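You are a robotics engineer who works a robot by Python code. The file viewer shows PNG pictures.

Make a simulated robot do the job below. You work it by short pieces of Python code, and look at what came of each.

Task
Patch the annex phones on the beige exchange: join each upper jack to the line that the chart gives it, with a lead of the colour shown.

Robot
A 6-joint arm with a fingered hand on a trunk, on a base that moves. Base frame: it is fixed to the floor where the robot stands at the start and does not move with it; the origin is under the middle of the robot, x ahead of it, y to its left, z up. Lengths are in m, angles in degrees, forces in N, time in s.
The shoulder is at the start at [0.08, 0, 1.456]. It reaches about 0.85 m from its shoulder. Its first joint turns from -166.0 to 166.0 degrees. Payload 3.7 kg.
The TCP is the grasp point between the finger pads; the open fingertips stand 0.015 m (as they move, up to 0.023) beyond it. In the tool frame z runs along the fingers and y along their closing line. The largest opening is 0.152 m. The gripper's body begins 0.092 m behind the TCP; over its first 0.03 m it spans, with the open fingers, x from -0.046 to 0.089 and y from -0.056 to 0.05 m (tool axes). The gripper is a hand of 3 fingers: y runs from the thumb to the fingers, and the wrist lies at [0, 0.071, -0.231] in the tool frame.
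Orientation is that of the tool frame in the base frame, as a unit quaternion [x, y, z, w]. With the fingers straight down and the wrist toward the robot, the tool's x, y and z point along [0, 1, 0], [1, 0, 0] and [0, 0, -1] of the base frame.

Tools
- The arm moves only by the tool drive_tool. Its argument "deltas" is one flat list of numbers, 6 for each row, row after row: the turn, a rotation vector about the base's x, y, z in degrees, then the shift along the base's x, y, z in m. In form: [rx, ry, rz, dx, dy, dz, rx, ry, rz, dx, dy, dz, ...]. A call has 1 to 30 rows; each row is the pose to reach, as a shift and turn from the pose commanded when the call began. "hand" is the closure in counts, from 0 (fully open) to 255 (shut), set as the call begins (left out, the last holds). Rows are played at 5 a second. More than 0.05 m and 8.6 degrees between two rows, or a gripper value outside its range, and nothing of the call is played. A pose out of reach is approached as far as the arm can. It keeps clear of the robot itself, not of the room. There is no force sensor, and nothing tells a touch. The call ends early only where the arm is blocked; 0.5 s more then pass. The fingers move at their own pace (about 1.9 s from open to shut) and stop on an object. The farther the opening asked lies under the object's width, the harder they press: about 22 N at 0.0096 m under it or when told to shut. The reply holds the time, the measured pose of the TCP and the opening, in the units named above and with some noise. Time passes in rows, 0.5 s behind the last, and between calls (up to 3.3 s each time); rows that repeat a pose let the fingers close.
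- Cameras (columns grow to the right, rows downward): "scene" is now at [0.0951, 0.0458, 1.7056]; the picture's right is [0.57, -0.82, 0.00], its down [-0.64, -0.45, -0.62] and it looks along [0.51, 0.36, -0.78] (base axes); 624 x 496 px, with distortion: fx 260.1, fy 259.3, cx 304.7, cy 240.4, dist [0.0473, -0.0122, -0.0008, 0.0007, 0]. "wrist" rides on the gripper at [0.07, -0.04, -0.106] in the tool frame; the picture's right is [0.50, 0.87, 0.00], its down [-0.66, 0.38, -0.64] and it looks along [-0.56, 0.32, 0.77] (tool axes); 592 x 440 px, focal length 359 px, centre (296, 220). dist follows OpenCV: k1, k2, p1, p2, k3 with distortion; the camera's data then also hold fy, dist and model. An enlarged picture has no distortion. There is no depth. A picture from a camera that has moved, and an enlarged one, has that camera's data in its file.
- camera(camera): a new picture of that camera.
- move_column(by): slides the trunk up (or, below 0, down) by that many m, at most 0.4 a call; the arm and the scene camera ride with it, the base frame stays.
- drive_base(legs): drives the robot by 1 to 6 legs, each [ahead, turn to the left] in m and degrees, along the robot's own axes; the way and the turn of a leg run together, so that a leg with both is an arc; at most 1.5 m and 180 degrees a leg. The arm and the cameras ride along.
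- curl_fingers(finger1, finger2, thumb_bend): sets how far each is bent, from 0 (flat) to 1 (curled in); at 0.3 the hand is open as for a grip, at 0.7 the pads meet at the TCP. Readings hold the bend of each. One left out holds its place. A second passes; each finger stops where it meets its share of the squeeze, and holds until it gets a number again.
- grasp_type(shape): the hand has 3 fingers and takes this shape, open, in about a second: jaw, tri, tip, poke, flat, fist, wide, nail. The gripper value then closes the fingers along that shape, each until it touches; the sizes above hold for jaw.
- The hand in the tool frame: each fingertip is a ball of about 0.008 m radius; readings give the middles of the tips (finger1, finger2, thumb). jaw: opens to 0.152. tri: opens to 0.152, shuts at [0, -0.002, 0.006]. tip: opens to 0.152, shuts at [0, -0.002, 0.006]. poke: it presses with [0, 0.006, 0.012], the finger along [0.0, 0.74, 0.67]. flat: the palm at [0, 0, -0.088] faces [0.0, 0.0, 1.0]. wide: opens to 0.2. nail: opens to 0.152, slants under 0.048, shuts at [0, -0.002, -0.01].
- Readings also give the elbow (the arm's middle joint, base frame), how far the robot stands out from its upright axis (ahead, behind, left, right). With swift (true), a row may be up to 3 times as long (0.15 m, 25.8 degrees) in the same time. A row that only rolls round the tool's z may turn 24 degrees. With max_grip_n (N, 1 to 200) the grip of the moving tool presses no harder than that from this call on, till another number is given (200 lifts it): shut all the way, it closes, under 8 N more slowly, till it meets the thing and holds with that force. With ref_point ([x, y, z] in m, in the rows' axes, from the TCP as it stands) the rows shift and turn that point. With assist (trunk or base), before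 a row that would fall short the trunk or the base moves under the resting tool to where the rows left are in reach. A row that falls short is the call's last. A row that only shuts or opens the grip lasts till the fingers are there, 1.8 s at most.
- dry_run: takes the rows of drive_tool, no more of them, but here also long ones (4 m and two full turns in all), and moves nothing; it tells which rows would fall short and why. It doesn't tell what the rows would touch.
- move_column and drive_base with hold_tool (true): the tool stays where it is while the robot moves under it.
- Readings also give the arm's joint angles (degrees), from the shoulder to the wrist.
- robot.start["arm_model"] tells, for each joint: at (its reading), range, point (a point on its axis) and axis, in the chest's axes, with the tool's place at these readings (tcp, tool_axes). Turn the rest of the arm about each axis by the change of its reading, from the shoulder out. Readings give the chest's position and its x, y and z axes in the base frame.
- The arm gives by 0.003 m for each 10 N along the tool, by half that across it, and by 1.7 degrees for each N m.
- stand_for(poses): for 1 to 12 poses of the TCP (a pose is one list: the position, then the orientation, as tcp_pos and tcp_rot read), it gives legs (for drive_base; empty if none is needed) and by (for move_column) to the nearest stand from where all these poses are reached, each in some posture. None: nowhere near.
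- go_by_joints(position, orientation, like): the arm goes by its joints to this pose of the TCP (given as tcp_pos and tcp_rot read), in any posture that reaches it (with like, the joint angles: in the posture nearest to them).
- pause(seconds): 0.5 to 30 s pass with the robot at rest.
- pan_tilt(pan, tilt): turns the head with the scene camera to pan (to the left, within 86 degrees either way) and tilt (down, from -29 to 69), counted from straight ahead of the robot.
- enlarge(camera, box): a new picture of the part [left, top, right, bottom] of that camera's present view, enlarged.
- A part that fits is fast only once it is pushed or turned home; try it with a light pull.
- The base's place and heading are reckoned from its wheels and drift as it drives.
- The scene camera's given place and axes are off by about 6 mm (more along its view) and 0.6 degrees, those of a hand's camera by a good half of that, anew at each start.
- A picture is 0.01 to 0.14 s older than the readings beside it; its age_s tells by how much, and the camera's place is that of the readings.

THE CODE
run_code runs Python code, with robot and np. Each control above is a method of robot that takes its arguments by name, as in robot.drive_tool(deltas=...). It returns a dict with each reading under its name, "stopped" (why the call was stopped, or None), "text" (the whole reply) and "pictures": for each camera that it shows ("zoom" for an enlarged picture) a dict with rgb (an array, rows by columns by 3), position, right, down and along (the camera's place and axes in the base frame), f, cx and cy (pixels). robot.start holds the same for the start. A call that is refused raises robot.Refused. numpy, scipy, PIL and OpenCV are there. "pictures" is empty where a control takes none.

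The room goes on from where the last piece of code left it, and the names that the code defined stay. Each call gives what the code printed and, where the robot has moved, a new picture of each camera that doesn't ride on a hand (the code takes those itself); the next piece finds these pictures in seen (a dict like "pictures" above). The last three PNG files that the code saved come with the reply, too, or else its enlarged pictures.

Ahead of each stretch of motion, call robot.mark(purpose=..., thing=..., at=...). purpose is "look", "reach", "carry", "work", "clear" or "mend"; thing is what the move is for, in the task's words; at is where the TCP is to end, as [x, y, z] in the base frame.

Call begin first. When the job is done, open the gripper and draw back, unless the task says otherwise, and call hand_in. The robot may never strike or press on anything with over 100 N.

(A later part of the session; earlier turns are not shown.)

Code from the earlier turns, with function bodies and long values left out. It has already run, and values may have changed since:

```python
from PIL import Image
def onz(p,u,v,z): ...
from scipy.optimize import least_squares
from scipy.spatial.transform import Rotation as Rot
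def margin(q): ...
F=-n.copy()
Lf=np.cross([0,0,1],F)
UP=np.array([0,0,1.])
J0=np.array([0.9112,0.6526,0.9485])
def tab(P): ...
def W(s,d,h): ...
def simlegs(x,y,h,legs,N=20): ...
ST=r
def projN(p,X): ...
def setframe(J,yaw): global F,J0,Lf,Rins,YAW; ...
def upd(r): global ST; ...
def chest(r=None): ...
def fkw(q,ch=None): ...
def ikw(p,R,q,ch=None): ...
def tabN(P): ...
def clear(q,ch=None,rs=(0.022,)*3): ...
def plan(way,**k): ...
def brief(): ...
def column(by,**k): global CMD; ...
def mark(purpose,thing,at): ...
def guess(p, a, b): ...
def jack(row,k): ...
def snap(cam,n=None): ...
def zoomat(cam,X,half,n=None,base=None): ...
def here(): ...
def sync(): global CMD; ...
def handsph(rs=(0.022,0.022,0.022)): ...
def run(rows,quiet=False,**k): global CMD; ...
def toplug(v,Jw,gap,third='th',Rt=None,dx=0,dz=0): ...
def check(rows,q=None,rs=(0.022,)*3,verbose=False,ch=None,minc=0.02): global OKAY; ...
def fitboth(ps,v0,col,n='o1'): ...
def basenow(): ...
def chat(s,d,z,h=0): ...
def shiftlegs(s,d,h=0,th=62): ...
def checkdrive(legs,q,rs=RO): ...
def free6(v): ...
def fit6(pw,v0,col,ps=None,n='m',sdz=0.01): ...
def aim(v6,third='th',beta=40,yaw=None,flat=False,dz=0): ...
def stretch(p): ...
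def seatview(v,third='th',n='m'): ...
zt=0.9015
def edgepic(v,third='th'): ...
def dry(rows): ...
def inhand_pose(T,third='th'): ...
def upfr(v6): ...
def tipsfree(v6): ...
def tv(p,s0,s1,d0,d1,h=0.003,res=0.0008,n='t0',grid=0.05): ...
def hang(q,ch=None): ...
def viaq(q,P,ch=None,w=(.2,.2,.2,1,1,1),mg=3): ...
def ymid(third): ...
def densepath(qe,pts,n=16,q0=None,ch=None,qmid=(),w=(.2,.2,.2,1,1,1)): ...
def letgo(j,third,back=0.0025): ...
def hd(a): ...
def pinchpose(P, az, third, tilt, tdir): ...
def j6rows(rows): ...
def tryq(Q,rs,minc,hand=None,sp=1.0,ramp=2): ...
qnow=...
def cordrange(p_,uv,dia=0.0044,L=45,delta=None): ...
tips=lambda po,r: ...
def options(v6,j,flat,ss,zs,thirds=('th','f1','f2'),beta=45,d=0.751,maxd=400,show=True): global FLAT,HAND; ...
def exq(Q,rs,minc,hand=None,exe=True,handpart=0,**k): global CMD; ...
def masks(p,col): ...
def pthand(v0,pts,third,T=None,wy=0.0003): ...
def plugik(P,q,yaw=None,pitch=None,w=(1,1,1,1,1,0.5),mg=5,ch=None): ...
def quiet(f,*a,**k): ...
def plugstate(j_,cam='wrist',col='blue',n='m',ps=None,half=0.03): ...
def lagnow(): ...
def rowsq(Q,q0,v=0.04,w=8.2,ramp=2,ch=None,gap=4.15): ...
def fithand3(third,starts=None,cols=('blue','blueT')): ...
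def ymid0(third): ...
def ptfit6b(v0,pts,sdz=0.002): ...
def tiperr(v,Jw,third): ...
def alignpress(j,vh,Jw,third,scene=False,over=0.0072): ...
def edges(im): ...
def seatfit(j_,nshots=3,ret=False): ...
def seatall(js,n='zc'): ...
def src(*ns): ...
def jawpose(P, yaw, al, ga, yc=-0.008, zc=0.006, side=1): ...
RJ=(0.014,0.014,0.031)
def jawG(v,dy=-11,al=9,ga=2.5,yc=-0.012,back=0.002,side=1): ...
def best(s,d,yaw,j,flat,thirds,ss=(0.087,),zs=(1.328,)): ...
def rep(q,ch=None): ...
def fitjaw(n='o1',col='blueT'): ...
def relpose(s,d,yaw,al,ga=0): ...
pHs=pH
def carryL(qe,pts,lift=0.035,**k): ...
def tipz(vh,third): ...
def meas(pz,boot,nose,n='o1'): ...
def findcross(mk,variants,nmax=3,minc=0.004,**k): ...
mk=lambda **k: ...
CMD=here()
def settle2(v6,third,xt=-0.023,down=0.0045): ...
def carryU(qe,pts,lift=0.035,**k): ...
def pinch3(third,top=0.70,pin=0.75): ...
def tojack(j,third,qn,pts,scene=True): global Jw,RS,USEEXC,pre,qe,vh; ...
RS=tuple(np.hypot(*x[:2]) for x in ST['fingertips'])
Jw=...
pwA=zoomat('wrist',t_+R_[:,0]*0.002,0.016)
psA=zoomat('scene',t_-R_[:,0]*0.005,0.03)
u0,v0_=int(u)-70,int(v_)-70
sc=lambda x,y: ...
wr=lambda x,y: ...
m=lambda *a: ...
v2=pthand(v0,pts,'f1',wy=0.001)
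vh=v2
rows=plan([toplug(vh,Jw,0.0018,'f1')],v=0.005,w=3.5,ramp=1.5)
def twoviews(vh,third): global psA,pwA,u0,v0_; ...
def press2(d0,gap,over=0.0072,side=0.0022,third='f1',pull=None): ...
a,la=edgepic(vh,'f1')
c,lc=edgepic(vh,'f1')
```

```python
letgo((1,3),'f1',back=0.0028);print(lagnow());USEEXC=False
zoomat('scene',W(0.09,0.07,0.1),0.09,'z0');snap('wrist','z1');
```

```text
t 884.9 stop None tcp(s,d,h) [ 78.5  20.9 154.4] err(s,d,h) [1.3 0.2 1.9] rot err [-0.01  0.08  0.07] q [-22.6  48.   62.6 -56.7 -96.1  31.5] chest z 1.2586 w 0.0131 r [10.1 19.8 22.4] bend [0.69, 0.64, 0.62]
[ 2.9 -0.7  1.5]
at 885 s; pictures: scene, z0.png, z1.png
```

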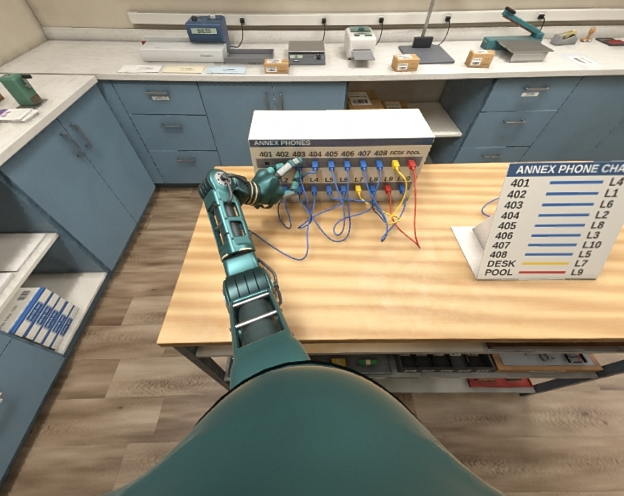

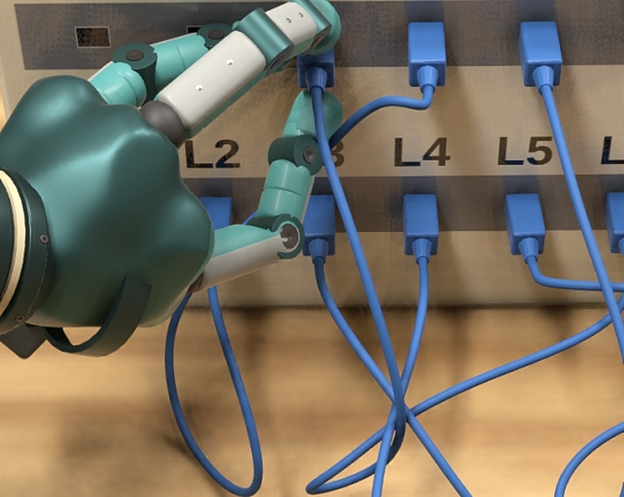

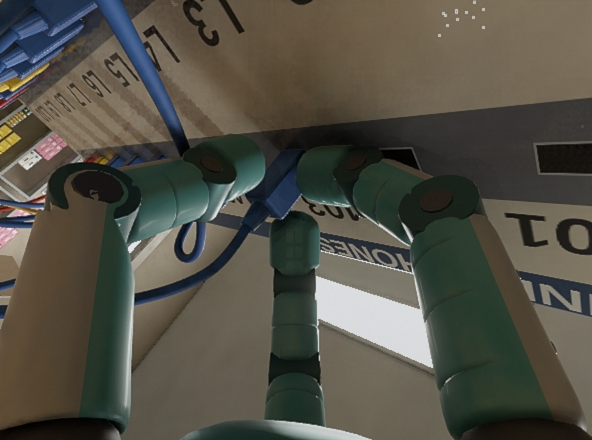

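```python
p=snap('scene');pz=zoomat('scene',W(-0.09,0.10,0.0),0.06,'z0')
X=W(-0.09,0.10,0.0075);print(projN(pz,X))
for s_,z_ in ((0.092,1.329),):
    for th_,be in (('th',-1),):
        po=toplug(np.array([0,ymid('th'),0.001,be,0,0]),jack(0,1),-0.0133,'th');S_=[(tabN(po[0]+po[1]@np.array(x[0])),x[1],x[2]) for x in handsph((0.014,0.014,0.004))]
        print(sorted([(np.round(a-np.array([0,0,r]),3).tolist(),n) for a,r,n in S_],key=lambda x:x[0][2])[:8])
```

```text
[304.8746 237.8254]
[([-0.021, 0.069, 0.013], 'fing'), ([-0.078, 0.096, 0.016], 'palm'), ([-0.097, 0.119, 0.016], 'palm'), ([-0.039, 0.084, 0.019], 'fing'), ([-0.015, 0.054, 0.021], 'fing'), ([-0.063, 0.108, 0.021], 'palm'), ([-0.083, 0.131, 0.021], 'palm'), ([-0.092, 0.083, 0.021], 'palm')]
at 885 s; pictures: z0.png
```

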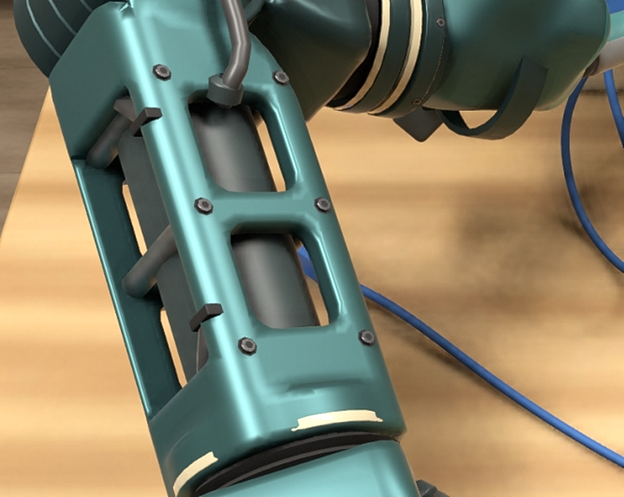

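```python
print(tabN(onz(pHs,405,204,zt+0.0075)),tabN(onz(pHs,437,193,zt+0.0075)))
PH=W(0.881,-0.024,0.0105);out=[]
for s_ in (0.90,0.94,0.98,1.02):
 for z_ in (1.15,1.20,1.259):
  ch=chat(s_,0.742,z_)
  for dy in (-12,0):
   for al in (3,6,9,12):
    for ga in (-9,-5,0):
        po=jawpose(PH,-64+dy,al,ga,yc=-0.012,side=-1);q,e=ikw(*po,np.array([0,60,40,0,-60,150.]),ch)
        if e<1e-4 and margin(q)>3 and q[2]>24:
            c=clear(q,ch,RJ);out.append((c['chart'][0],s_,z_,dy,al,ga,q.round(0),c['chart'][1]))
for z_ in (1.15,1.2,1.259):
  for al in (3,6,9,12):
    for o in sorted([o for o in out if o[2]==z_ and o[4]==al],key=lambda o:-o[0])[:2]: print(o)
```

```text
[ 0.8596 -0.0584  0.0075] [ 0.8812 -0.0667  0.0075]
(0.027, 0.98, 1.15, 0, 3, 0, array([ -5.,  78.,  26.,  15., -64., 158.]), 'fore')
(0.021, 0.94, 1.15, 0, 3, 0, array([ -2.,  76.,  30.,  18., -67., 155.]), 'fore')
(0.036, 1.02, 1.15, 0, 6, 0, array([ -9.,  74.,  34.,  14., -64., 162.]), 'fore')
(0.031, 0.98, 1.15, 0, 6, 0, array([ -5.,  72.,  39.,  16., -68., 159.]), 'fore')
(0.04, 1.02, 1.15, 0, 9, 0, array([ -9.,  69.,  44.,  14., -66., 162.]), 'fore')
(0.035, 0.98, 1.15, 0, 9, 0, array([ -5.,  68.,  47.,  17., -69., 159.]), 'fore')
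(0.044, 1.02, 1.15, 0, 12, 0, array([ -8.,  66.,  51.,  15., -67., 163.]), 'fore')
(0.039, 0.98, 1.15, 0, 12, 0, array([ -4.,  64.,  54.,  18., -69., 159.]), 'fore')
(0.02, 0.94, 1.2, 0, 3, 0, array([ -2.,  73.,  26.,  19., -60., 152.]), 'fore')
(0.015, 0.9, 1.2, 0, 3, 0, array([  2.,  73.,  26.,  21., -62., 148.]), 'fore')
(0.035, 1.02, 1.2, 0, 6, 0, array([ -9.,  71.,  31.,  14., -58., 160.]), 'fore')
(0.03, 0.98, 1.2, 0, 6, 0, array([ -5.,  68.,  36.,  17., -62., 157.]), 'fore')
(0.04, 1.02, 1.2, 0, 9, 0, array([ -9.,  66.,  41.,  15., -60., 161.]), 'fore')
(0.034, 0.98, 1.2, 0, 9, 0, array([ -5.,  64.,  45.,  18., -63., 157.]), 'fore')
(0.044, 1.02, 1.2, 0, 12, 0, array([ -8.,  62.,  48.,  16., -60., 161.]), 'fore')
(0.038, 0.98, 1.2, 0, 12, 0, array([ -4.,  61.,  51.,  19., -63., 157.]), 'fore')
(0.003, 0.94, 1.259, 0, 3, -5, array([ -3.,  68.,  25.,  15., -52., 151.]), 'fore')
(-0.003, 0.9, 1.259, 0, 3, -5, array([  0.,  67.,  27.,  18., -54., 146.]), 'fore')
(0.029, 0.98, 1.259, 0, 6, 0, array([ -5.,  68.,  25.,  20., -50., 152.]), 'fore')
(0.023, 0.94, 1.259, 0, 6, 0, array([ -1.,  66.,  28.,  22., -53., 149.]), 'fore')
(0.039, 1.02, 1.259, 0, 9, 0, array([ -9.,  64.,  32.,  17., -50., 157.]), 'fore')
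(0.033, 0.98, 1.259, 0, 9, 0, array([ -5.,  62.,  37.,  20., -53., 153.]), 'fore')
(0.044, 1.02, 1.259, 0, 12, 0, array([ -8.,  59.,  41.,  18., -51., 157.]), 'fore')
(0.037, 0.98, 1.259, 0, 12, 0, array([ -4.,  58.,  44.,  21., -54., 153.]), 'fore')
at 885 s; pictures: none, as the robot has not moved
```

```python
print(tab([0,0,0]),{k:v for k,v in ST.items() if 'out' in k or 'stand' in k or 'extent' in k})
sync();q0=ikw(*CMD,qnow())[0];zb=CMD[1][:,2];RS=tuple(np.hypot(*x[:2]) for x in ST['fingertips'])
qT=viaq(np.array([-3,45,110,10,-80,140.]),W(0.08,0.12,0.30),w=(.05,.05,.05,1,.3,1));rep(qT)
qa=ikw(CMD[0]-zb*0.015,CMD[1],q0)[0];qb=ikw(CMD[0]-zb*0.04,CMD[1],qa)[0]
Q=[qa,qb]+densepath(qT,[(0.055,0.095,0.19),(0.065,0.112,0.25)],n=14,q0=qb)
rows,qr=rowsq(Q,q0);check(rows,rs=RS,minc=0.01);print(len(rows),max(np.degrees(Rot.from_matrix(R@CMD[1].T).magnitude()) for _,R in rows))
legs=shiftlegs(1.0,0.80,th=80);checkdrive(legs,qT);P_=simlegs(*basenow(),legs,3);print([tab([x,y,0])[:2].round(2).tolist() for x,y,h in P_])
```

```text
[ 0.522   0.9912 -0.9015] {'stands out': [0.756, 0.268, 0.304, 0.304]}
sync [ 2.9 -0.7  1.5] [0.12 0.06 0.02]
[ -5  40 130  10 -80 140] tcp [0.08 0.12 0.3 ] hang [ 0.1   0.17 -0.17] tilt 60 yaw 14 pitch -1 elb [0.08 0.43 0.12] wr [0.07 0.35 0.37] {}
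OK [] rows 23 ikerr 0.0000 margin 14 (1, 4) maxstep 7 q_end [ -5.  40. 130.  10. -80. 140.] {'table': (0.056, 'elbow', 9), 'exch': (0.008, 'tip', 0), 'plugs': (0.002, 'tip', 0)}
23 159.49247235858533
[[-0.07, 81.7], [-0.85, 0.0], [-0.05, -80.0], [0.188, 0.0]] {'table': (0.072, 'elbow'), 'exch': (0.125, 'tip'), 'chart': (0.087, 'fing'), 'plugs': (0.138, 'tip')}
[[0.09, 0.76], [0.1, 0.78], [0.11, 0.8], [0.13, 0.81], [0.41, 0.85], [0.69, 0.9], [0.97, 0.95], [0.99, 0.96], [1.0, 0.97], [1.0, 0.99], [1.0, 0.93], [1.0, 0.86], [1.0, 0.8]]
at 885 s; pictures: none, as the robot has not moved
```

```python
assert OKAY and dry(rows);mark('clear','plug in jack 403',rows[-1][0]);run(rows);sync()
zoomat('scene',W(0.16,0.08,0.08),0.24,'z0');X=W(-0.09,0.10,0.0075);pz=zoomat('scene',X,0.04)
r=fitboth([pz],guess(pz,projN(pz,X-hd(40)*0.02),projN(pz,X+hd(40)*0.025)),'blueT')
mark('look','floor on the way to the last blue lead',CMD[0]);upd(robot.pan_tilt(pan=-86,tilt=52));
```

```text
t 889.9 stop None tcp(s,d,h) [ 79.5 123.1 300.8] err(s,d,h) [-0.5  3.2  0.8] rot err [-0.04  0.26 -0.13] q [ -5.5  40.5 130.6   9.5 -81.  140.2] chest z 1.2586 w 0.0132 r [10.1 19.8 22.4] bend [0.69, 0.64, 0.62]
sync [-0.7  1.8  0.5] [ 0.    0.23 -0.3 ]
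edge [-82.6 112.7] yaw 47.7 rms 0.242
flat [-83.3 110.6] yaw 44.5 rms 0.456
at 892 s; pictures: scene, z0.png, o1.png
```

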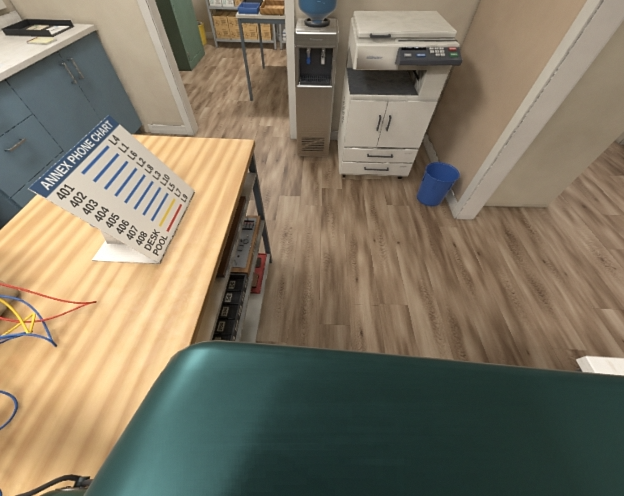

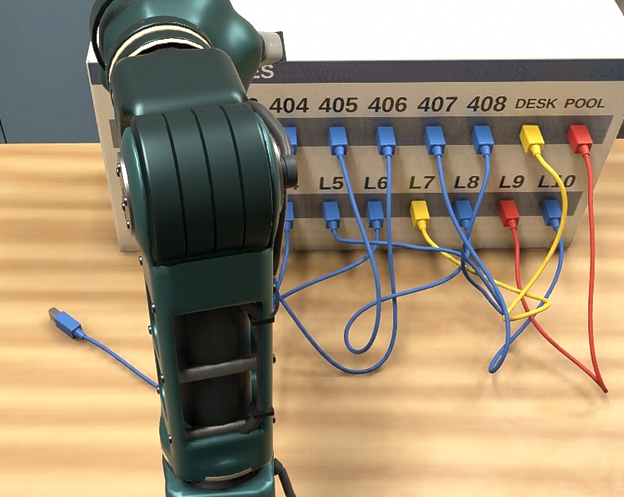

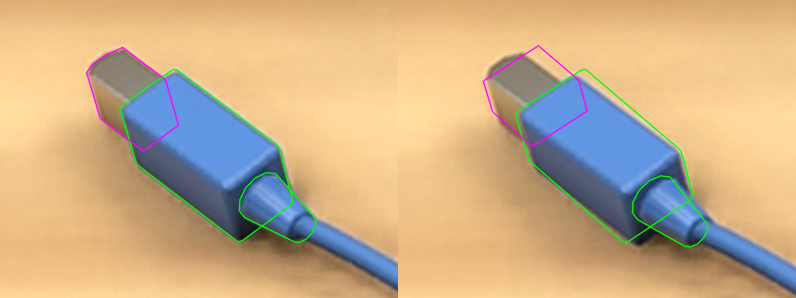

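```python
eA=np.r_[r[0][:2],zt+0.0075,r[0][2],0,0];eA_tab=np.r_[tabN(eA[:3]),eA[3]-YAW]
pp_=snap('scene');print([tab(onz(pp_,580,360,z)).round(2) for z in (0,0.4,0.75,0.9)])
mark('reach','blue lead for 402 and L1',W(0.99,0.16,0.30))
upd(robot.pan_tilt(pan=0,tilt=52));upd(robot.drive_base(legs=legs));CMD=here();brief();print(tab(chest()[0]),basenow()[2]-YAW)
p=snap('scene');tv(p,0.4,1.3,-0.22,0.5,n='t0',res=0.001)
```

```text
[array([ 0.64,  2.15, -0.9 ]), array([ 0.51,  1.77, -0.5 ]), array([ 0.41,  1.44, -0.15]), array([ 0.36,  1.3 , -0.  ])]
t 907.0 stop None tcp(s,d,h) [993.7 162.1 300.4] err(s,d,h) [-0.1  0.5  0.6] rot err [-0.05  0.09  0.1 ] q [ -5.6  40.5 130.6   9.4 -81.  140.1] chest z 1.2585 w 0.0132 r [10.1 19.8 22.4] bend [0.69, 0.64, 0.62]
[1.013  0.7937 0.357 ] -1.0362234252815545
at 907 s; pictures: scene, t0.png
```

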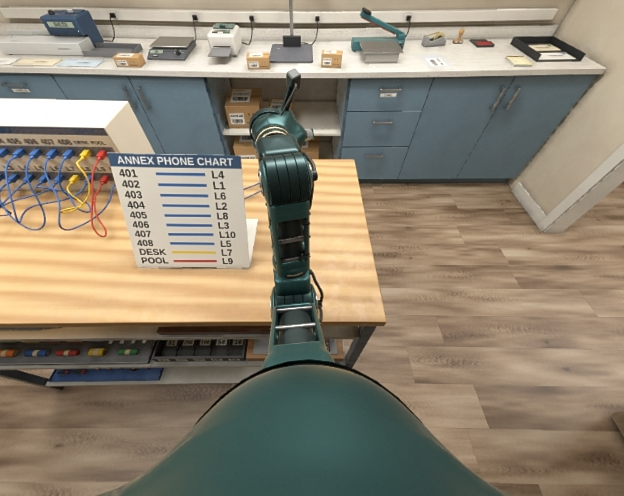

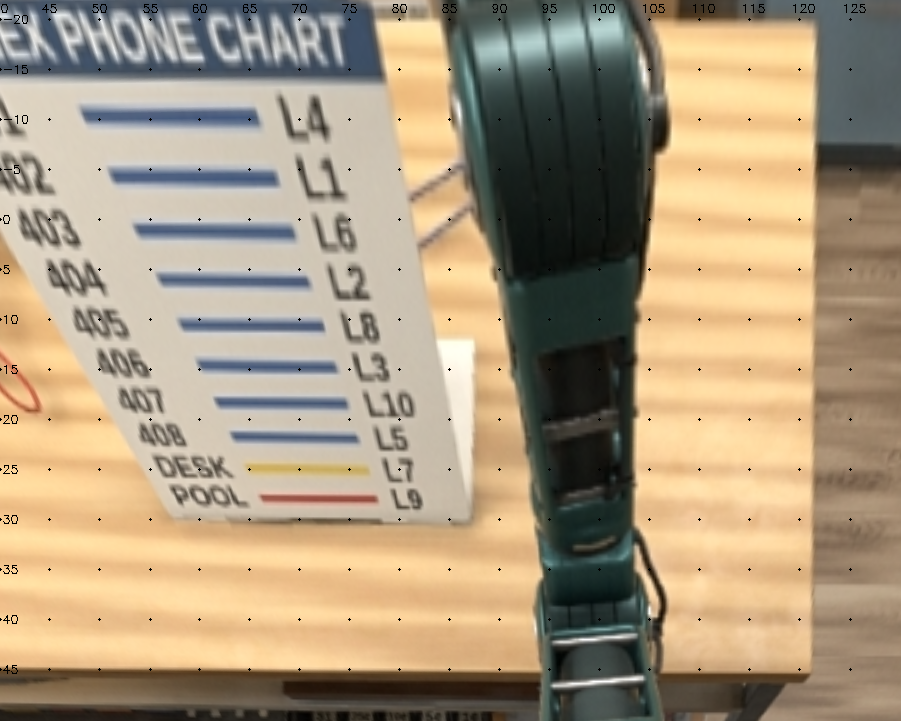

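```python
def onh(p,u,v,h=0): return onz(p,u,v,zt+h)
pa=zoomat('scene',W(0.87,0.22,0),0.12,'z0');pb=zoomat('scene',W(1.2,0.44,0),0.08,'z1');pc=zoomat('scene',W(0.57,0.3,0),0.08,'z2')
```

```text
at 907 s; pictures: z0.png, z1.png, z2.png
```

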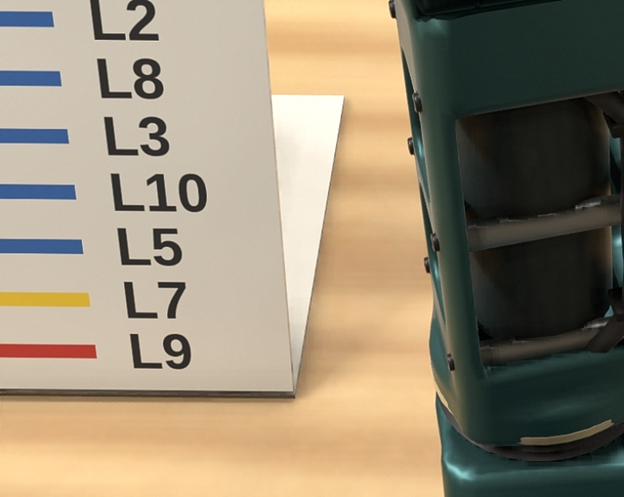

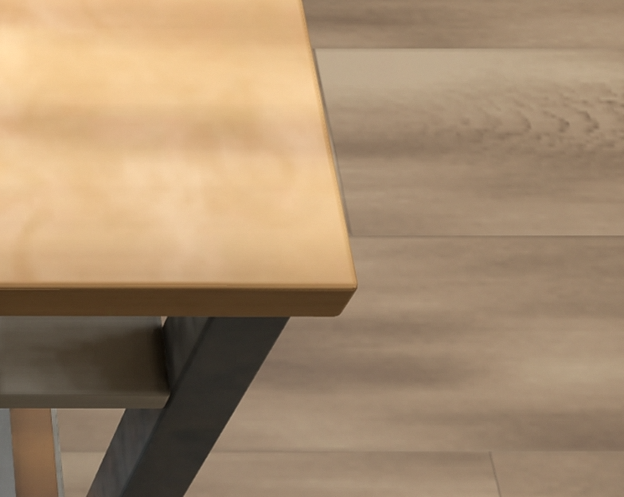

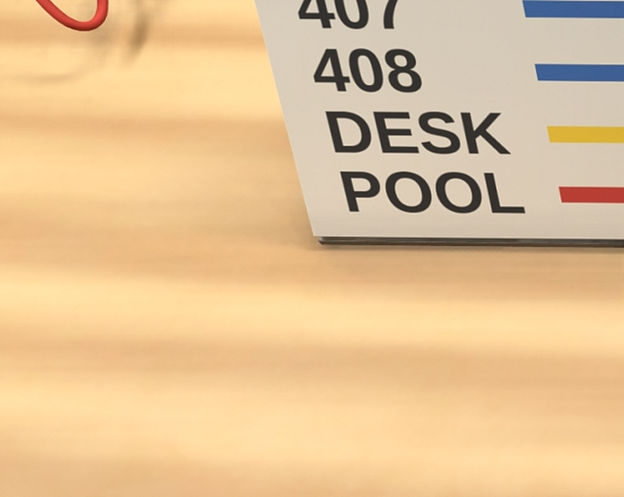

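```python
A_=[onh(pa,295,398),onh(pa,344,96,0.002),onh(pb,357,287),onh(pc,320,244)];print([tabN(a).round(4) for a in A_])
ref=np.array([[0.8550,0.301],[0.8550,0.118],[1.195,0.446],[0.5525,0.301]])
d_=np.array([tabN(a)[:2] for a in A_])-ref;print(d_.round(4))
dS=d_[3,0]+0.001;dD=d_[[0,2,3],1].mean();setframe(J0-Lf*dS-F*dD,YAW);print([tabN(a).round(4) for a in A_],tab(chest()[0]))
fw=tab(chest()[0])[1]-0.743;print(fw);upd(robot.drive_base(legs=[[round(float(fw),3),0]]));CMD=here();print(tab(chest()[0]),basenow()[2]-YAW,ST['stopped'] if 'stopped' in ST else '')
pw=snap('wrist','z0');pz=zoomat('scene',W(0.86,-0.03,0.0),0.1,'z1')
```

```text
[array([0.8721, 0.3041, 0.    ]), array([0.8751, 0.1202, 0.002 ]), array([1.2125, 0.4531, 0.    ]), array([0.5736, 0.2992, 0.    ])]
[[ 0.0171  0.0031]
 [ 0.0201  0.0022]
 [ 0.0175  0.0071]
 [ 0.0211 -0.0018]]
[array([0.85  , 0.3013, 0.    ]), array([0.853 , 0.1174, 0.002 ]), array([1.1904, 0.4503, 0.    ]), array([0.5515, 0.2964, 0.    ])] [0.9909 0.7909 0.357 ]
0.047873117644615326
[0.9937 0.7421 0.3566] -1.0532541277264933 None
at 909 s; pictures: scene, z0.png, z1.png
```

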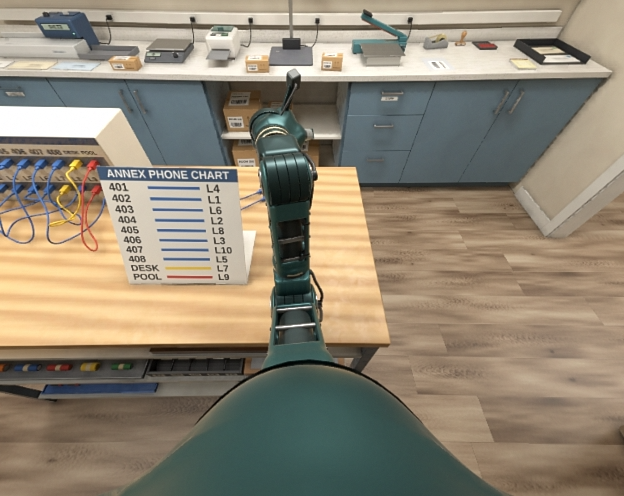

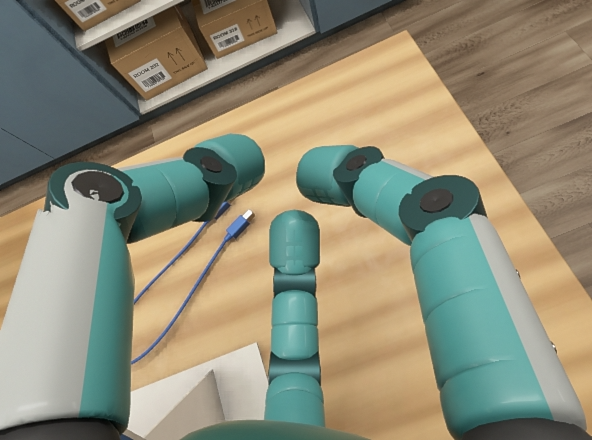

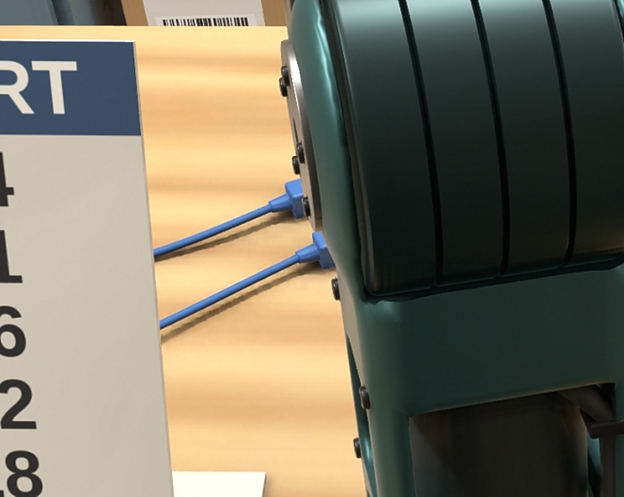

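```python
print('chart corner',tabN(onz(pz,134,41,zt+0.2545)),'boots',tabN(onz(pz,298,257,zt+0.0075)),tabN(onz(pz,272,206,zt+0.0075)))
FLAT=False;USEEXC=False
A=onz(pw,227,238,zt+0.0075);B=onz(pw,252,212,zt+0.0075);p=zoomat('wrist',(A+B)/2,0.035);r=fitboth([p],guess(p,projN(p,A),projN(p,B)),'blueT')
vH=np.r_[r[0][:2],zt+0.0075,r[0][2],0,0]
for dy in (-6,0):
  for al,ga in ((9,0),(9,3),(11,2)):
    po=jawG(vH,dy=dy,al=al,ga=ga,side=-1);q,e=ikw(*po,np.array([-7,63,35,18,-51,155.]));print(dy,al,ga,q.round(0),round(e,5),clear(q,None,RJ)['chart'],tabN(fkw(q)[2][4]).round(3))
```

```text
chart corner [0.8527 0.1552 0.2545] boots [ 0.8552 -0.0138  0.0075] [ 0.8389 -0.0502  0.0075]
edge [875.7 -26.5] yaw -65.7 rms 0.231
flat [875.5 -27.3] yaw -65.1 rms 0.325
-6 9 0 [ -9.  62.  37.  10. -50. 167.] 0.0 (0.017, 'fore') [0.911 0.087 0.231]
-6 9 3 [ -8.  63.  35.  13. -50. 166.] 0.0 (0.026, 'fore') [0.922 0.083 0.231]
-6 11 2 [ -9.  59.  41.  12. -51. 167.] 0.0 (0.025, 'fore') [0.921 0.092 0.227]
0 9 0 [ -8.  63.  34.  17. -51. 158.] 0.0 (0.027, 'fore') [0.923 0.082 0.231]
0 9 3 [ -7.  65.  30.  21. -50. 156.] 0.0 (0.036, 'fore') [0.933 0.078 0.231]
0 11 2 [ -7.  61.  38.  20. -51. 157.] 0.0 (0.035, 'fore') [0.933 0.086 0.227]
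at 909 s; pictures: o1.png
```

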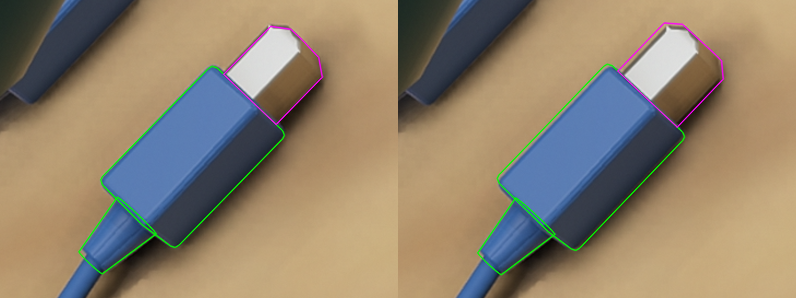

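```python
gH=jawG(vH,dy=0,al=9,ga=0,back=0.0005,side=-1);qg,e=ikw(*gH,np.array([-8,63,34,17,-51,158.]))
pre=(gH[0]+UP*0.04,gH[1]);qp,e=ikw(*pre,qg);print(qg.round(0),qp.round(0),e);sync()
Q=densepath(qp,[(0.945,0.07,0.23),(0.91,0.02,0.14)],n=14)
mark('reach','blue lead for 402 and L1',gH[0]);exq(Q,RJ,0.02,v=0.03,ramp=3)
upd(robot.curl_fingers(finger1=0.675,finger2=0.675,thumb_bend=0.585));brief();print(ST['fingertips'])
pw=zoomat('wrist',vH[:3],0.04,'z0');v=fit6(pw,vH,'blueT',n='o1',sdz=0.001)
```

```text
[ -8.  63.  34.  17. -50. 158.] [ -8.  64.  40.  15. -58. 160.] 7.831609139669678e-07
sync [0. 0. 0.] [0. 0. 0.]
BAD ['chart'] rows 15 ikerr 0.0000 margin 12 (14, 5) maxstep 16 q_end [ -8.  64.  40.  15. -58. 160.] {'table': (0.038, 'tip', 14), 'chart': (0.019, 'palm', 6)}
parts [15]
Traceback (most recent call last):
  File "code495", line 4, in <module>
    mark('reach','blue lead for 402 and L1',gH[0]);exq(Q,RJ,0.02,v=0.03,ramp=3)
                                                   ~~~^^^^^^^^^^^^^^^^^^^^^^^^^
  File "code318", line 35, in exq
    assert ok
           ^^
AssertionError
at 909 s; pictures: none, as the robot has not moved
```

```python
Q=densepath(qp,[(0.965,0.06,0.23),(0.93,0.01,0.135)],n=14)
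mark('reach','blue lead for 402 and L1',gH[0]);exq(Q,RJ,0.024,v=0.03,ramp=3)
upd(robot.curl_fingers(finger1=0.675,finger2=0.675,thumb_bend=0.585));brief();print(ST['fingertips'])
pw=zoomat('wrist',vH[:3],0.04,'z0');v=fit6(pw,vH,'blueT',n='o1',sdz=0.001)
```

```text
OK [] rows 15 ikerr 0.0000 margin 12 (14, 5) maxstep 15 q_end [ -8.  64.  40.  15. -58. 160.] {'table': (0.038, 'tip', 14), 'chart': (0.029, 'fore', 14)}
parts [15]
t 911.9 stop None tcp(s,d,h) [882.6 -15.2  54.1] err(s,d,h) [ 2.2 -0.5 -0.1] rot err [-0.03  0.19  0.03] q [ -8.   63.8  40.9  15.3 -58.2 160.1] chest z 1.2572 w 0.0132 r [10.1 19.8 22.4] bend [0.69, 0.64, 0.62]
sync [ 0.4  0.4 -1.4] [-0.12  0.23 -0.02]
t 912.8 stop None tcp(s,d,h) [882.8 -15.2  54.3] err(s,d,h) [ 2.  -0.9  1.5] rot err [ 0.03 -0.14  0.04] q [ -7.9  63.8  41.   15.3 -58.2 160.1] chest z 1.2572 w 0.0252 r [14.1 13.9 30.9] bend [0.67, 0.67, 0.57]
[[0.0118, 0.0077, 0.006], [-0.0124, 0.0063, 0.006], [-0.0008, -0.0309, 0.0066]]
centre [875.4 -28.1   8.5] yaw -65.2 pitch 1.1 roll 1.5 rms 0.194
lowest body, nose mm 0.6 2.1
at 913 s; pictures: scene, z0.png, o1.png
```

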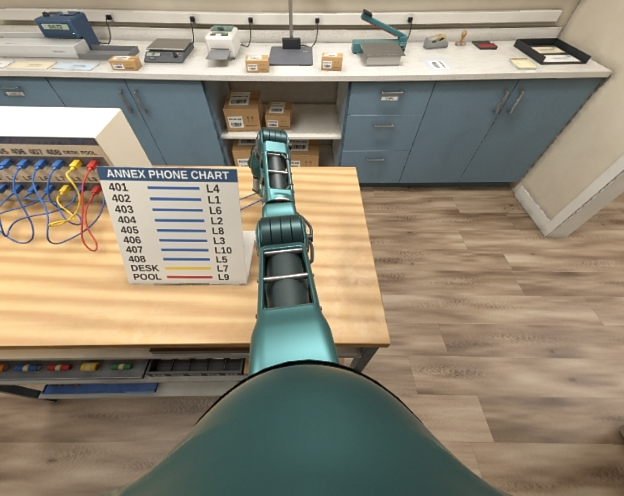

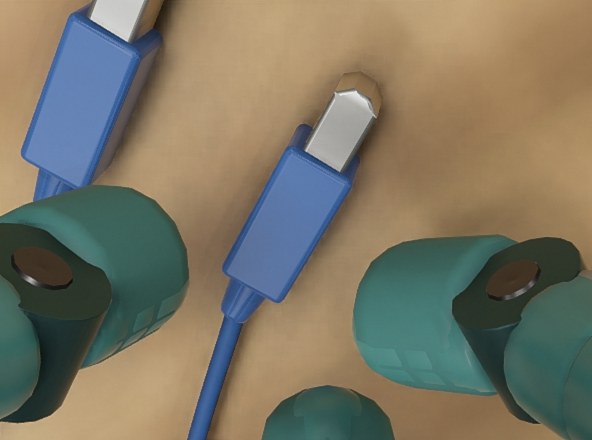

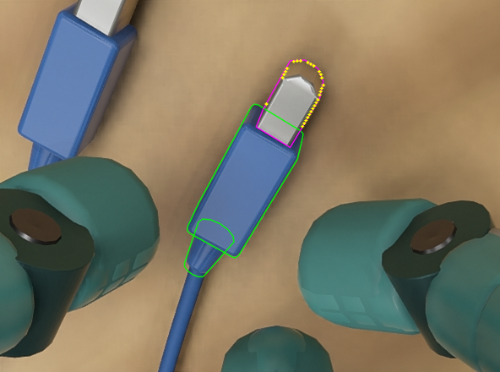

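```python
vH=np.r_[v[:2]+(-F*0.0005)[:2],zt+0.0075,v[3],0,0]
gH=jawG(vH,dy=0,al=9,ga=0,back=0.0005,side=-1);sync();rows=plan([(gH[0]+UP*0.0005,gH[1])],v=0.012,ramp=1.5);check(rows,rs=RJ,minc=-0.003);assert OKAY and dry(rows)
run(rows);print(lagnow());pw=zoomat('wrist',vH[:3],0.034);v=fit6(pw,vH,'blueT',n='o2',sdz=0.001);tipsfree(v)
T=here();R_,t_=upfr(v);tp=np.array([R_.T@(T[0]+T[1]@x-t_) for x in np.array(ST['fingertips'])])*1000
if abs(tp[2,0]+14)<3.5 and tp[:,2].max()<7 and abs(tp[:2,1]).max()<22:
    upd(robot.curl_fingers(finger1=0.70,finger2=0.70,thumb_bend=0.68));brief();print(ST['fingertips'])
    v1=v.copy();v1[:3]+=hd(-155)*0.004;pw=zoomat('wrist',v1[:3],0.034);v=fit6(pw,v1,'blueT',n='o1',sdz=0.002);tipsfree(v)
```

```text
sync [ 0.2 -0.1  0.2] [-0.01 -0.06 -0.  ]
OK [] rows 5 ikerr 0.0000 margin 12 (0, 5) maxstep 2 q_end [ -8.  63.  35.  17. -51. 157.] {'table': (-0.001, 'tip', 4), 'chart': (0.028, 'fore', 0)}
t 914.3 stop None tcp(s,d,h) [880.6 -17.1  14.3] err(s,d,h) [ 0.3 -1.4 -0.4] rot err [ 0.34 -0.3  -0.05] q [ -7.9  63.4  33.3  17.9 -50.1 156.5] chest z 1.2577 w 0.0249 r [14.1 13.9 30.9] bend [0.68, 0.68, 0.57]
[-1.  -0.8 -0.5]
centre [875.4 -28.4   7.2] yaw -65.1 pitch 0.6 roll 1.1 rms 0.183
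lowest body, nose mm -0.5 1.1
tips [[-3.3, -19.0, 0.3], [-27.5, -17.6, 0.3], [-15.9, 19.3, 5.2]] h [np.float64(7.0), np.float64(7.3), np.float64(12.8)]
t 915.6 stop None tcp(s,d,h) [879.4 -17.9  15.9] err(s,d,h) [-0.9 -2.1  1.2] rot err [ 0.39 -0.46 -0.05] q [ -7.9  63.4  33.3  17.9 -49.9 156.4] chest z 1.2576 w 0.0112 r [11.2 11.1 17.8] bend [0.69, 0.69, 0.67]
[[0.0098, 0.0054, 0.0057], [-0.0093, 0.0061, 0.0055], [-0.0008, -0.0178, 0.0076]]
centre [876.5 -25.3   8.2] yaw -65.6 pitch -0.5 roll 4.3 rms 0.177
lowest body, nose mm 0.2 2.3
tips [[-5.0, -12.3, 1.2], [-24.1, -13.1, 1.6], [-15.7, 10.9, 1.6]] h [np.float64(8.6), np.float64(8.7), np.float64(10.6)]
at 916 s; pictures: scene, o2.png, o1.png
```

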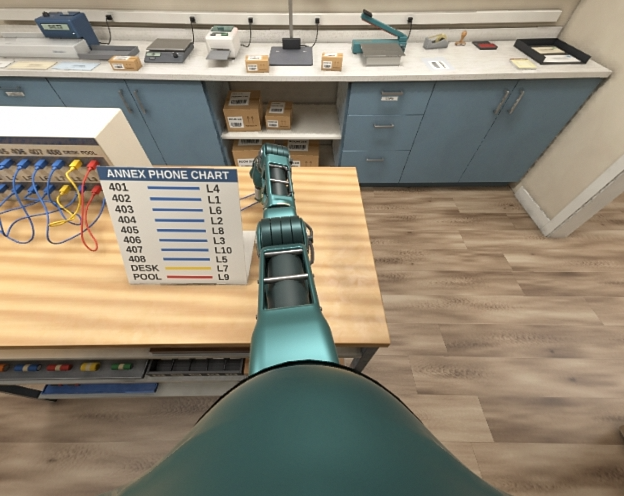

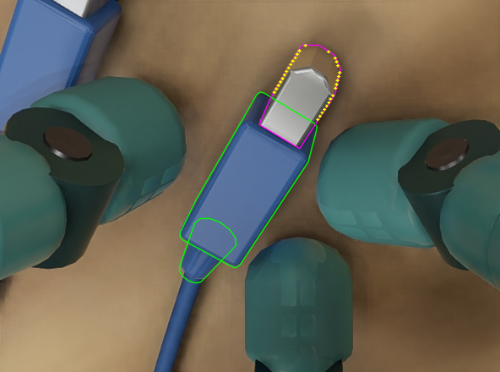

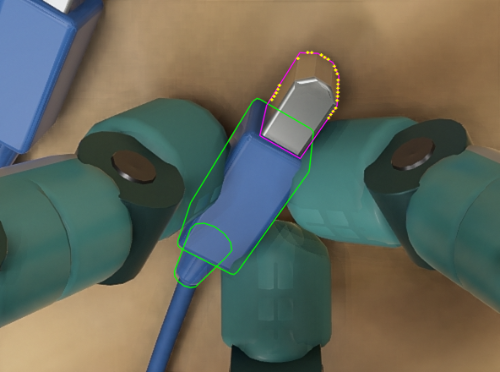

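```python
T=here();R_,t_=free6(v);HAND=(T[1].T@(t_-T[0]),T[1].T@R_);HJ=HAND;RS=(0.011,0.011,0.018);sync()
q0=ikw(*CMD,qnow())[0];w_=(.05,.05,.05,1,1,1)
q1=ikw(CMD[0]+UP*0.04,CMD[1],q0)[0]
q2=viaq(np.array([-5,55,60,13,-63,156.]),W(0.915,-0.005,0.135),w=w_);q3=viaq(np.array([-2,50,85,9,-68,148.]),W(0.965,0.02,0.26),w=w_)
q4=viaq(np.array([0,50,100,4,-72,132.]),W(1.005,0.05,0.41),w=w_);q5=viaq(np.array([3,60,115,0,-88,115.]),W(1.04,0.14,0.575),w=w_)
for q in (q0,q1,q2,q3,q4,q5): rep(q)
qr=exq([q1,q2,q3,q4,q5],RS,0.02,exe=False,v=0.032,ramp=5)
```

```text
sync [-1.5 -1.7  0.4] [ 0.38 -0.39 -0.05]
[ -8  64  31  18 -49 156] tcp [ 0.879 -0.017  0.015] hang [ 0.82  0.   -0.45] tilt 10 yaw -66 pitch -1 elb [0.96 0.34 0.24] wr [0.92 0.08 0.23] {'table': -0.001, 'chart': 0.028}
[ -8  65  39  16 -57 159] tcp [ 0.879 -0.017  0.055] hang [ 0.82  0.   -0.41] tilt 10 yaw -66 pitch -1 elb [0.96 0.34 0.24] wr [0.92 0.08 0.27] {'table': 0.039, 'chart': 0.029}
[ -7  48  83  13 -63 156] tcp [ 0.915 -0.005  0.135] hang [ 0.86  0.01 -0.34] tilt 31 yaw -68 pitch -13 elb [0.97 0.39 0.15] wr [0.95 0.17 0.3 ] {'chart': 0.044}
[ -5  47 105   9 -68 148] tcp [0.965 0.02  0.26 ] hang [ 0.91  0.02 -0.23] tilt 50 yaw -76 pitch -28 elb [0.98 0.39 0.15] wr [0.97 0.24 0.36] {}
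[ -5  55 116   4 -72 132] tcp [1.005 0.05  0.41 ] hang [ 0.96  0.04 -0.09] tilt 71 yaw -92 pitch -47 elb [0.97 0.36 0.19] wr [0.97 0.29 0.44] {}
[ -6  72 125   0 -88 115] tcp [1.04  0.14  0.575] hang [1.01 0.11 0.07] tilt 89 yaw -121 pitch -59 elb [0.97 0.33 0.28] wr [0.97 0.37 0.54] {}
OK [] rows 25 ikerr 0.0000 margin 13 (3, 5) maxstep 17 q_end [ -6.  72. 125.   0. -88. 115.] {'table': (0.002, 'tip', 0), 'chart': (0.028, 'fore', 0)}
parts [25]
at 916 s; pictures: none, as the robot has not moved
```

```python
q5=viaq(np.array([3,60,115,0,-97,115.]),W(1.04,0.175,0.575),w=w_);rep(q5)
mark('carry','blue lead for 402 and L1',fkw(q5)[0]+UP*0.07);exq([q1,q2,q3,q4,q5],RS,0.02,v=0.03,ramp=6)
column(1.329-chest()[0][2]);CMD=here();print(ST['fingertips'])
zoomat('scene',W(0.9,0.1,0.2),0.33,'z1');snap('wrist','z0');legs=shiftlegs(0.087,0.81,th=80);checkdrive(legs,qnow());print([tab([x,y,0])[:2].round(2).tolist() for x,y,h in simlegs(*basenow(),legs,3)])
```

```text
[ -6  73 132   0 -97 115] tcp [1.04  0.175 0.575] hang [1.01 0.15 0.07] tilt 89 yaw -120 pitch -59 elb [0.97 0.33 0.29] wr [0.97 0.4  0.54] {}
OK [] rows 28 ikerr 0.0000 margin 13 (3, 5) maxstep 16 q_end [ -6.  73. 132.   0. -97. 115.] {'table': (0.002, 'tip', 0), 'chart': (0.028, 'fore', 0)}
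parts [28]
t 921.5 stop None tcp(s,d,h) [1041.7  176.   573.4] err(s,d,h) [ 1.7  1.  -1.6] rot err [ 0.32  0.22 -0.25] q [ -5.6  73.5 132.    0.  -97.9 115.3] chest z 1.2579 w 0.0107 r [11.2 11.1 17.1] bend [0.68, 0.68, 0.66]
sync [ 1.3 -0.1 -0.8] [ 0.23  0.23 -0.17]
t 923.0 stop None tcp(s,d,h) [1041.8  175.6  644.1] err(s,d,h) [ 0.5  0.7 -0.5] rot err [ 0.09 -0.02 -0.08] q [ -5.6  73.6 131.9  -0.1 -97.8 115.3] chest z 1.3283 w 0.0107 r [11.2 11.1 17.1] bend [0.68, 0.68, 0.66]
[[0.0098, 0.0054, 0.0057], [-0.0093, 0.0061, 0.0055], [0.0005, -0.0171, 0.0072]]
[[-0.07, -78.9], [-0.848, 0.0], [-0.05, 80.0], [0.162, 0.0]] {'table': (0.316, 'elbow'), 'exch': (0.371, 'elbow'), 'chart': (0.176, 'elbow'), 'plugs': (0.364, 'elbow')}
[[0.99, 0.74], [0.99, 0.76], [0.97, 0.78], [0.95, 0.79], [0.67, 0.84], [0.39, 0.89], [0.12, 0.94], [0.1, 0.94], [0.09, 0.96], [0.09, 0.97], [0.09, 0.92], [0.09, 0.87], [0.09, 0.81]]
at 923 s; pictures: scene, z1.png, z0.png
```

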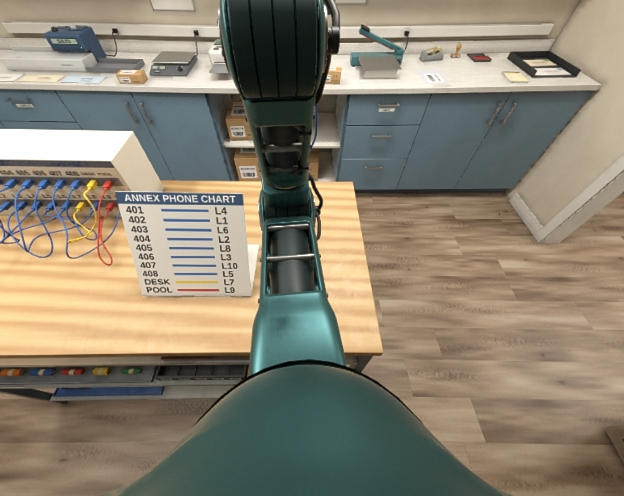

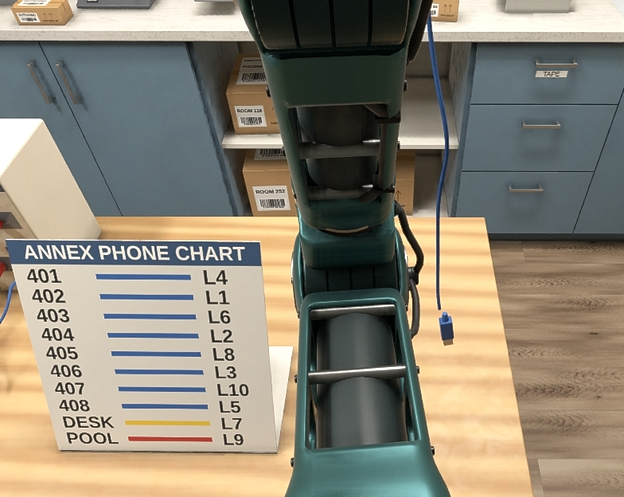

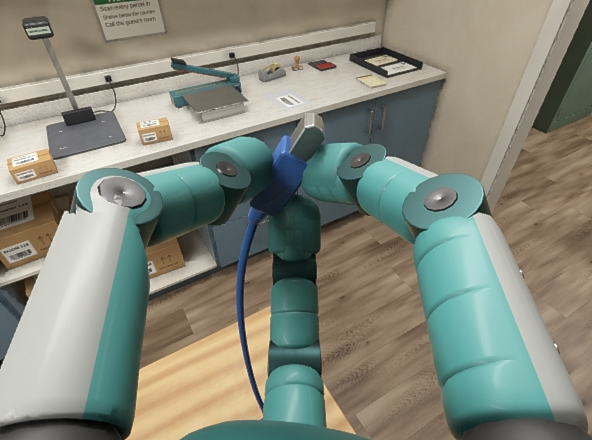

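```python
mark('carry','blue lead for 402 and L1',W(0.13,0.24,0.644))
upd(robot.drive_base(legs=legs));CMD=here();brief();print(tab(chest()[0]),basenow()[2]-YAW,ST['fingertips'])
p=zoomat('scene',W(0.15,0.05,0.1),0.33,'z1');snap('wrist','z0');
print([np.round(projN(p,jack(*j))) for j in ((0,1),(1,1),(1,2),(0,10),(1,10))])
```

```text
t 936.1 stop None tcp(s,d,h) [127.3 236.6 645.1] err(s,d,h) [-0.6  0.2 -0. ] rot err [-0.15  0.09 -0.04] q [ -5.5  73.7 131.8   0.4 -98.  115.1] chest z 1.3282 w 0.0105 r [11.2 11.1 17. ] bend [0.68, 0.68, 0.66]
[0.0737 0.8017 0.4267] -1.73552895198101 [[0.0098, 0.0054, 0.0057], [-0.0093, 0.0061, 0.0055], [-0.0004, -0.017, 0.0073]]
[array([203., 244.]), array([198., 191.]), array([234., 191.]), array([495., 241.]), array([514., 188.])]
at 936 s; pictures: scene, z1.png, z0.png
```

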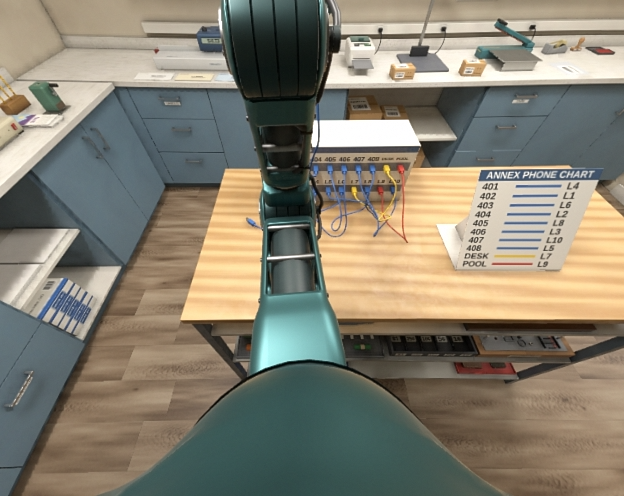

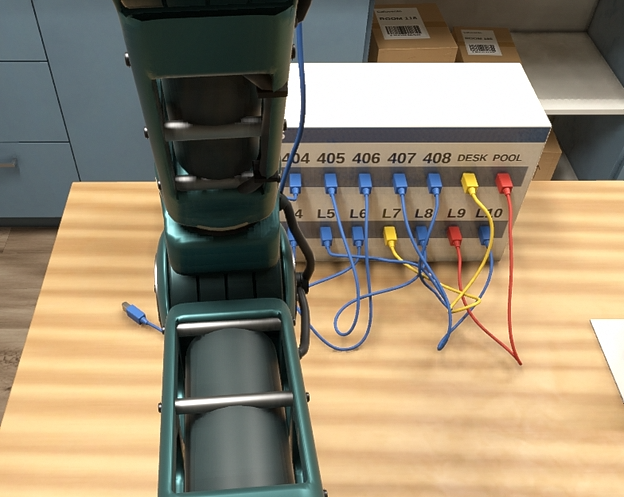

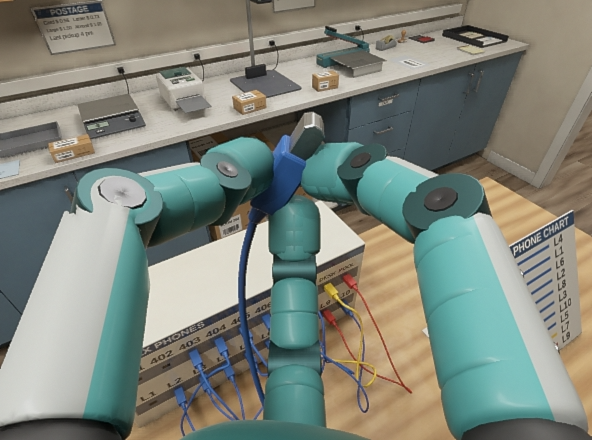

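```python
def boxc(p,j,off=np.zeros(3)):
    C=np.array([jack(*j)+off-F*x+Lf*y+UP*z for x in (0,0.0273) for y in (-0.0075,0.0075) for z in (-0.00625,0.00625)]);return np.array([projN(p,c) for c in C])
pr_=zoomat('scene',W(0.33,0.015,0.11),0.12,'z0');X=W(*eA_tab[:3]);pa=zoomat('scene',X,0.05)
A=onz(p,152,324,zt+0.0075);B=onz(p,124,305,zt+0.0075);pa=zoomat('scene',(A+B)/2,0.035);r=fitboth([pa],guess(pa,projN(pa,A),projN(pa,B)),'blueT');print('A1 was',eA_tab)
for j in ((1,10),(1,9),(0,9),(0,7),(1,5)): u=boxc(pr_,j);print(j,u.min(0).round(1),u.max(0).round(1))
```

```text
edge [-94.7  82. ] yaw 47.1 rms 0.251
flat [-95.3  80.3] yaw 45.3 rms 0.420
A1 was [-0.0826  0.1127  0.0075 47.7494]
(1, 10) [484.  142.8] [539.6 202.1]
(1, 9) [387.  143.7] [439.5 203.1]
(0, 9) [342.7 292.1] [389.8 348. ]
(0, 7) [163.3 294. ] [205. 350.]
(1, 5) [ -2.2 147.3] [ 37.8 206.9]
at 940 s; pictures: z0.png, o1.png
```

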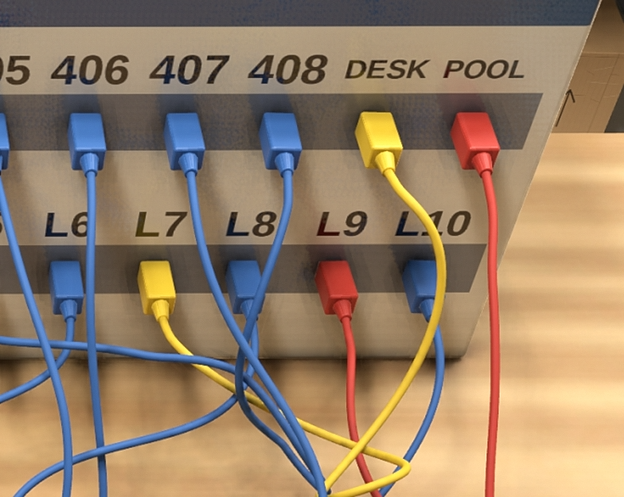

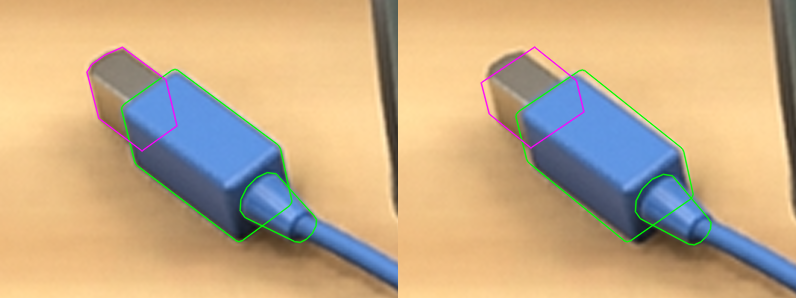

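```python
obs={(1,10):(450.5,112,500,169),(1,9):(355,112,403,169),(0,9):(314,261,358,315),(0,7):(137,261,176,315)};Jk,Yk=J0.copy(),YAW
def resf(x):
    setframe(Jk+np.r_[x[:2],0],Yk+x[2]);o=[]
    for j,b in obs.items():
        u=boxc(pr_,j);o+=list(((u.min(0)+u.max(0))/2-np.array([(b[0]+b[2])/2,(b[1]+b[3])/2]))/2.0)
    return np.r_[o,(W(*eA_tab[:3])[:2]-r[0][:2])*1000]
s=least_squares(resf,np.zeros(3),x_scale=[1e-3,1e-3,0.1],diff_step=None);print(s.x,s.fun.round(1));resf(s.x);print('stand',tab(chest()[0]),basenow()[2]-YAW)
print(tabN(here()[0]),tabN(hang(qnow())))
```

```text
[ 0.0276  0.0149 -0.7573] [ 0.4  0.1  0.   0.2 -0.3 -0.2 -0.3 -0.1  0.  -0.1]
stand [0.0952 0.83   0.4267] -0.9782390417023699
[0.1403 0.2628 0.6436] [0.1139 0.2385 0.1421]
at 943 s; pictures: none, as the robot has not moved
```

```python
eA=np.r_[W(*eA_tab[:3]),YAW+eA_tab[3],0,0]
o=options(eA,(1,1),False,(0.095,),(1.26,1.329),('th','f1','f2'),beta=44,maxd=420)
for th_ in ('th','f1','f2'):
    FLAT=False;g=aim(eA,th_,44);print(th_,'cam',tabN(g[0]+g[1]@np.array([0.073,-0.042,-0.108])).round(3),'palm',tabN(g[0]+g[1]@np.array([0,0,-0.11])).round(3),'wrist',tabN(g[0]+g[1]@np.array([0,0.071,-0.231])).round(3))
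print()
options(np.r_[W(0.33,0.33,0.0075),YAW-95,0,0],(1,2),False,(0.095,),(1.329,),('f1',),beta=44);HAND=HJ
```

```text
th 0.095 1.26 [ -2  21  93  64 -53 125] [-27  29  85 -51 -35 135] dsum -104 142
th 0.095 1.26 [ -2  21  93  64 -53 125] [-27  29  85 129  35 -45] dsum -104 322
th 0.095 1.26 [  -2   21   93 -116   53  -55] [-27  29  85 -51 -35 135] dsum 255 343
th 0.095 1.26 [  -2   21   93 -116   53  -55] [-27  29  85 129  35 -45] dsum 255 273
th 0.095 1.329 [ -2  19  81  75 -48 108] [-27  27  73 -70 -28 158] dsum -95 214
th 0.095 1.329 [ -2  19  81  75 -48 108] [-27  27  73 110  28 -22] dsum -95 240
th 0.095 1.329 [  -2   19   81 -105   48  -72] [-27  27  73 -70 -28 158] dsum 264 340
th 0.095 1.329 [  -2   19   81 -105   48  -72] [-27  27  73 110  28 -22] dsum 264 284
th cam [0.007 0.095 0.126] palm [-0.019  0.17   0.097] wrist [0.082 0.262 0.13 ]
f1 cam [-0.091  0.203  0.126] palm [-0.019  0.17   0.097] wrist [0.068 0.167 0.207]
f2 cam [0.023 0.209 0.035] palm [-0.019  0.17   0.097] wrist [-0.015  0.258  0.207]

f1 0.095 1.329 [ 16   5 118 -13 -85 122] [-27  44  55 -56 -95  45] dsum -120 130
at 943 s; pictures: none, as the robot has not moved
```

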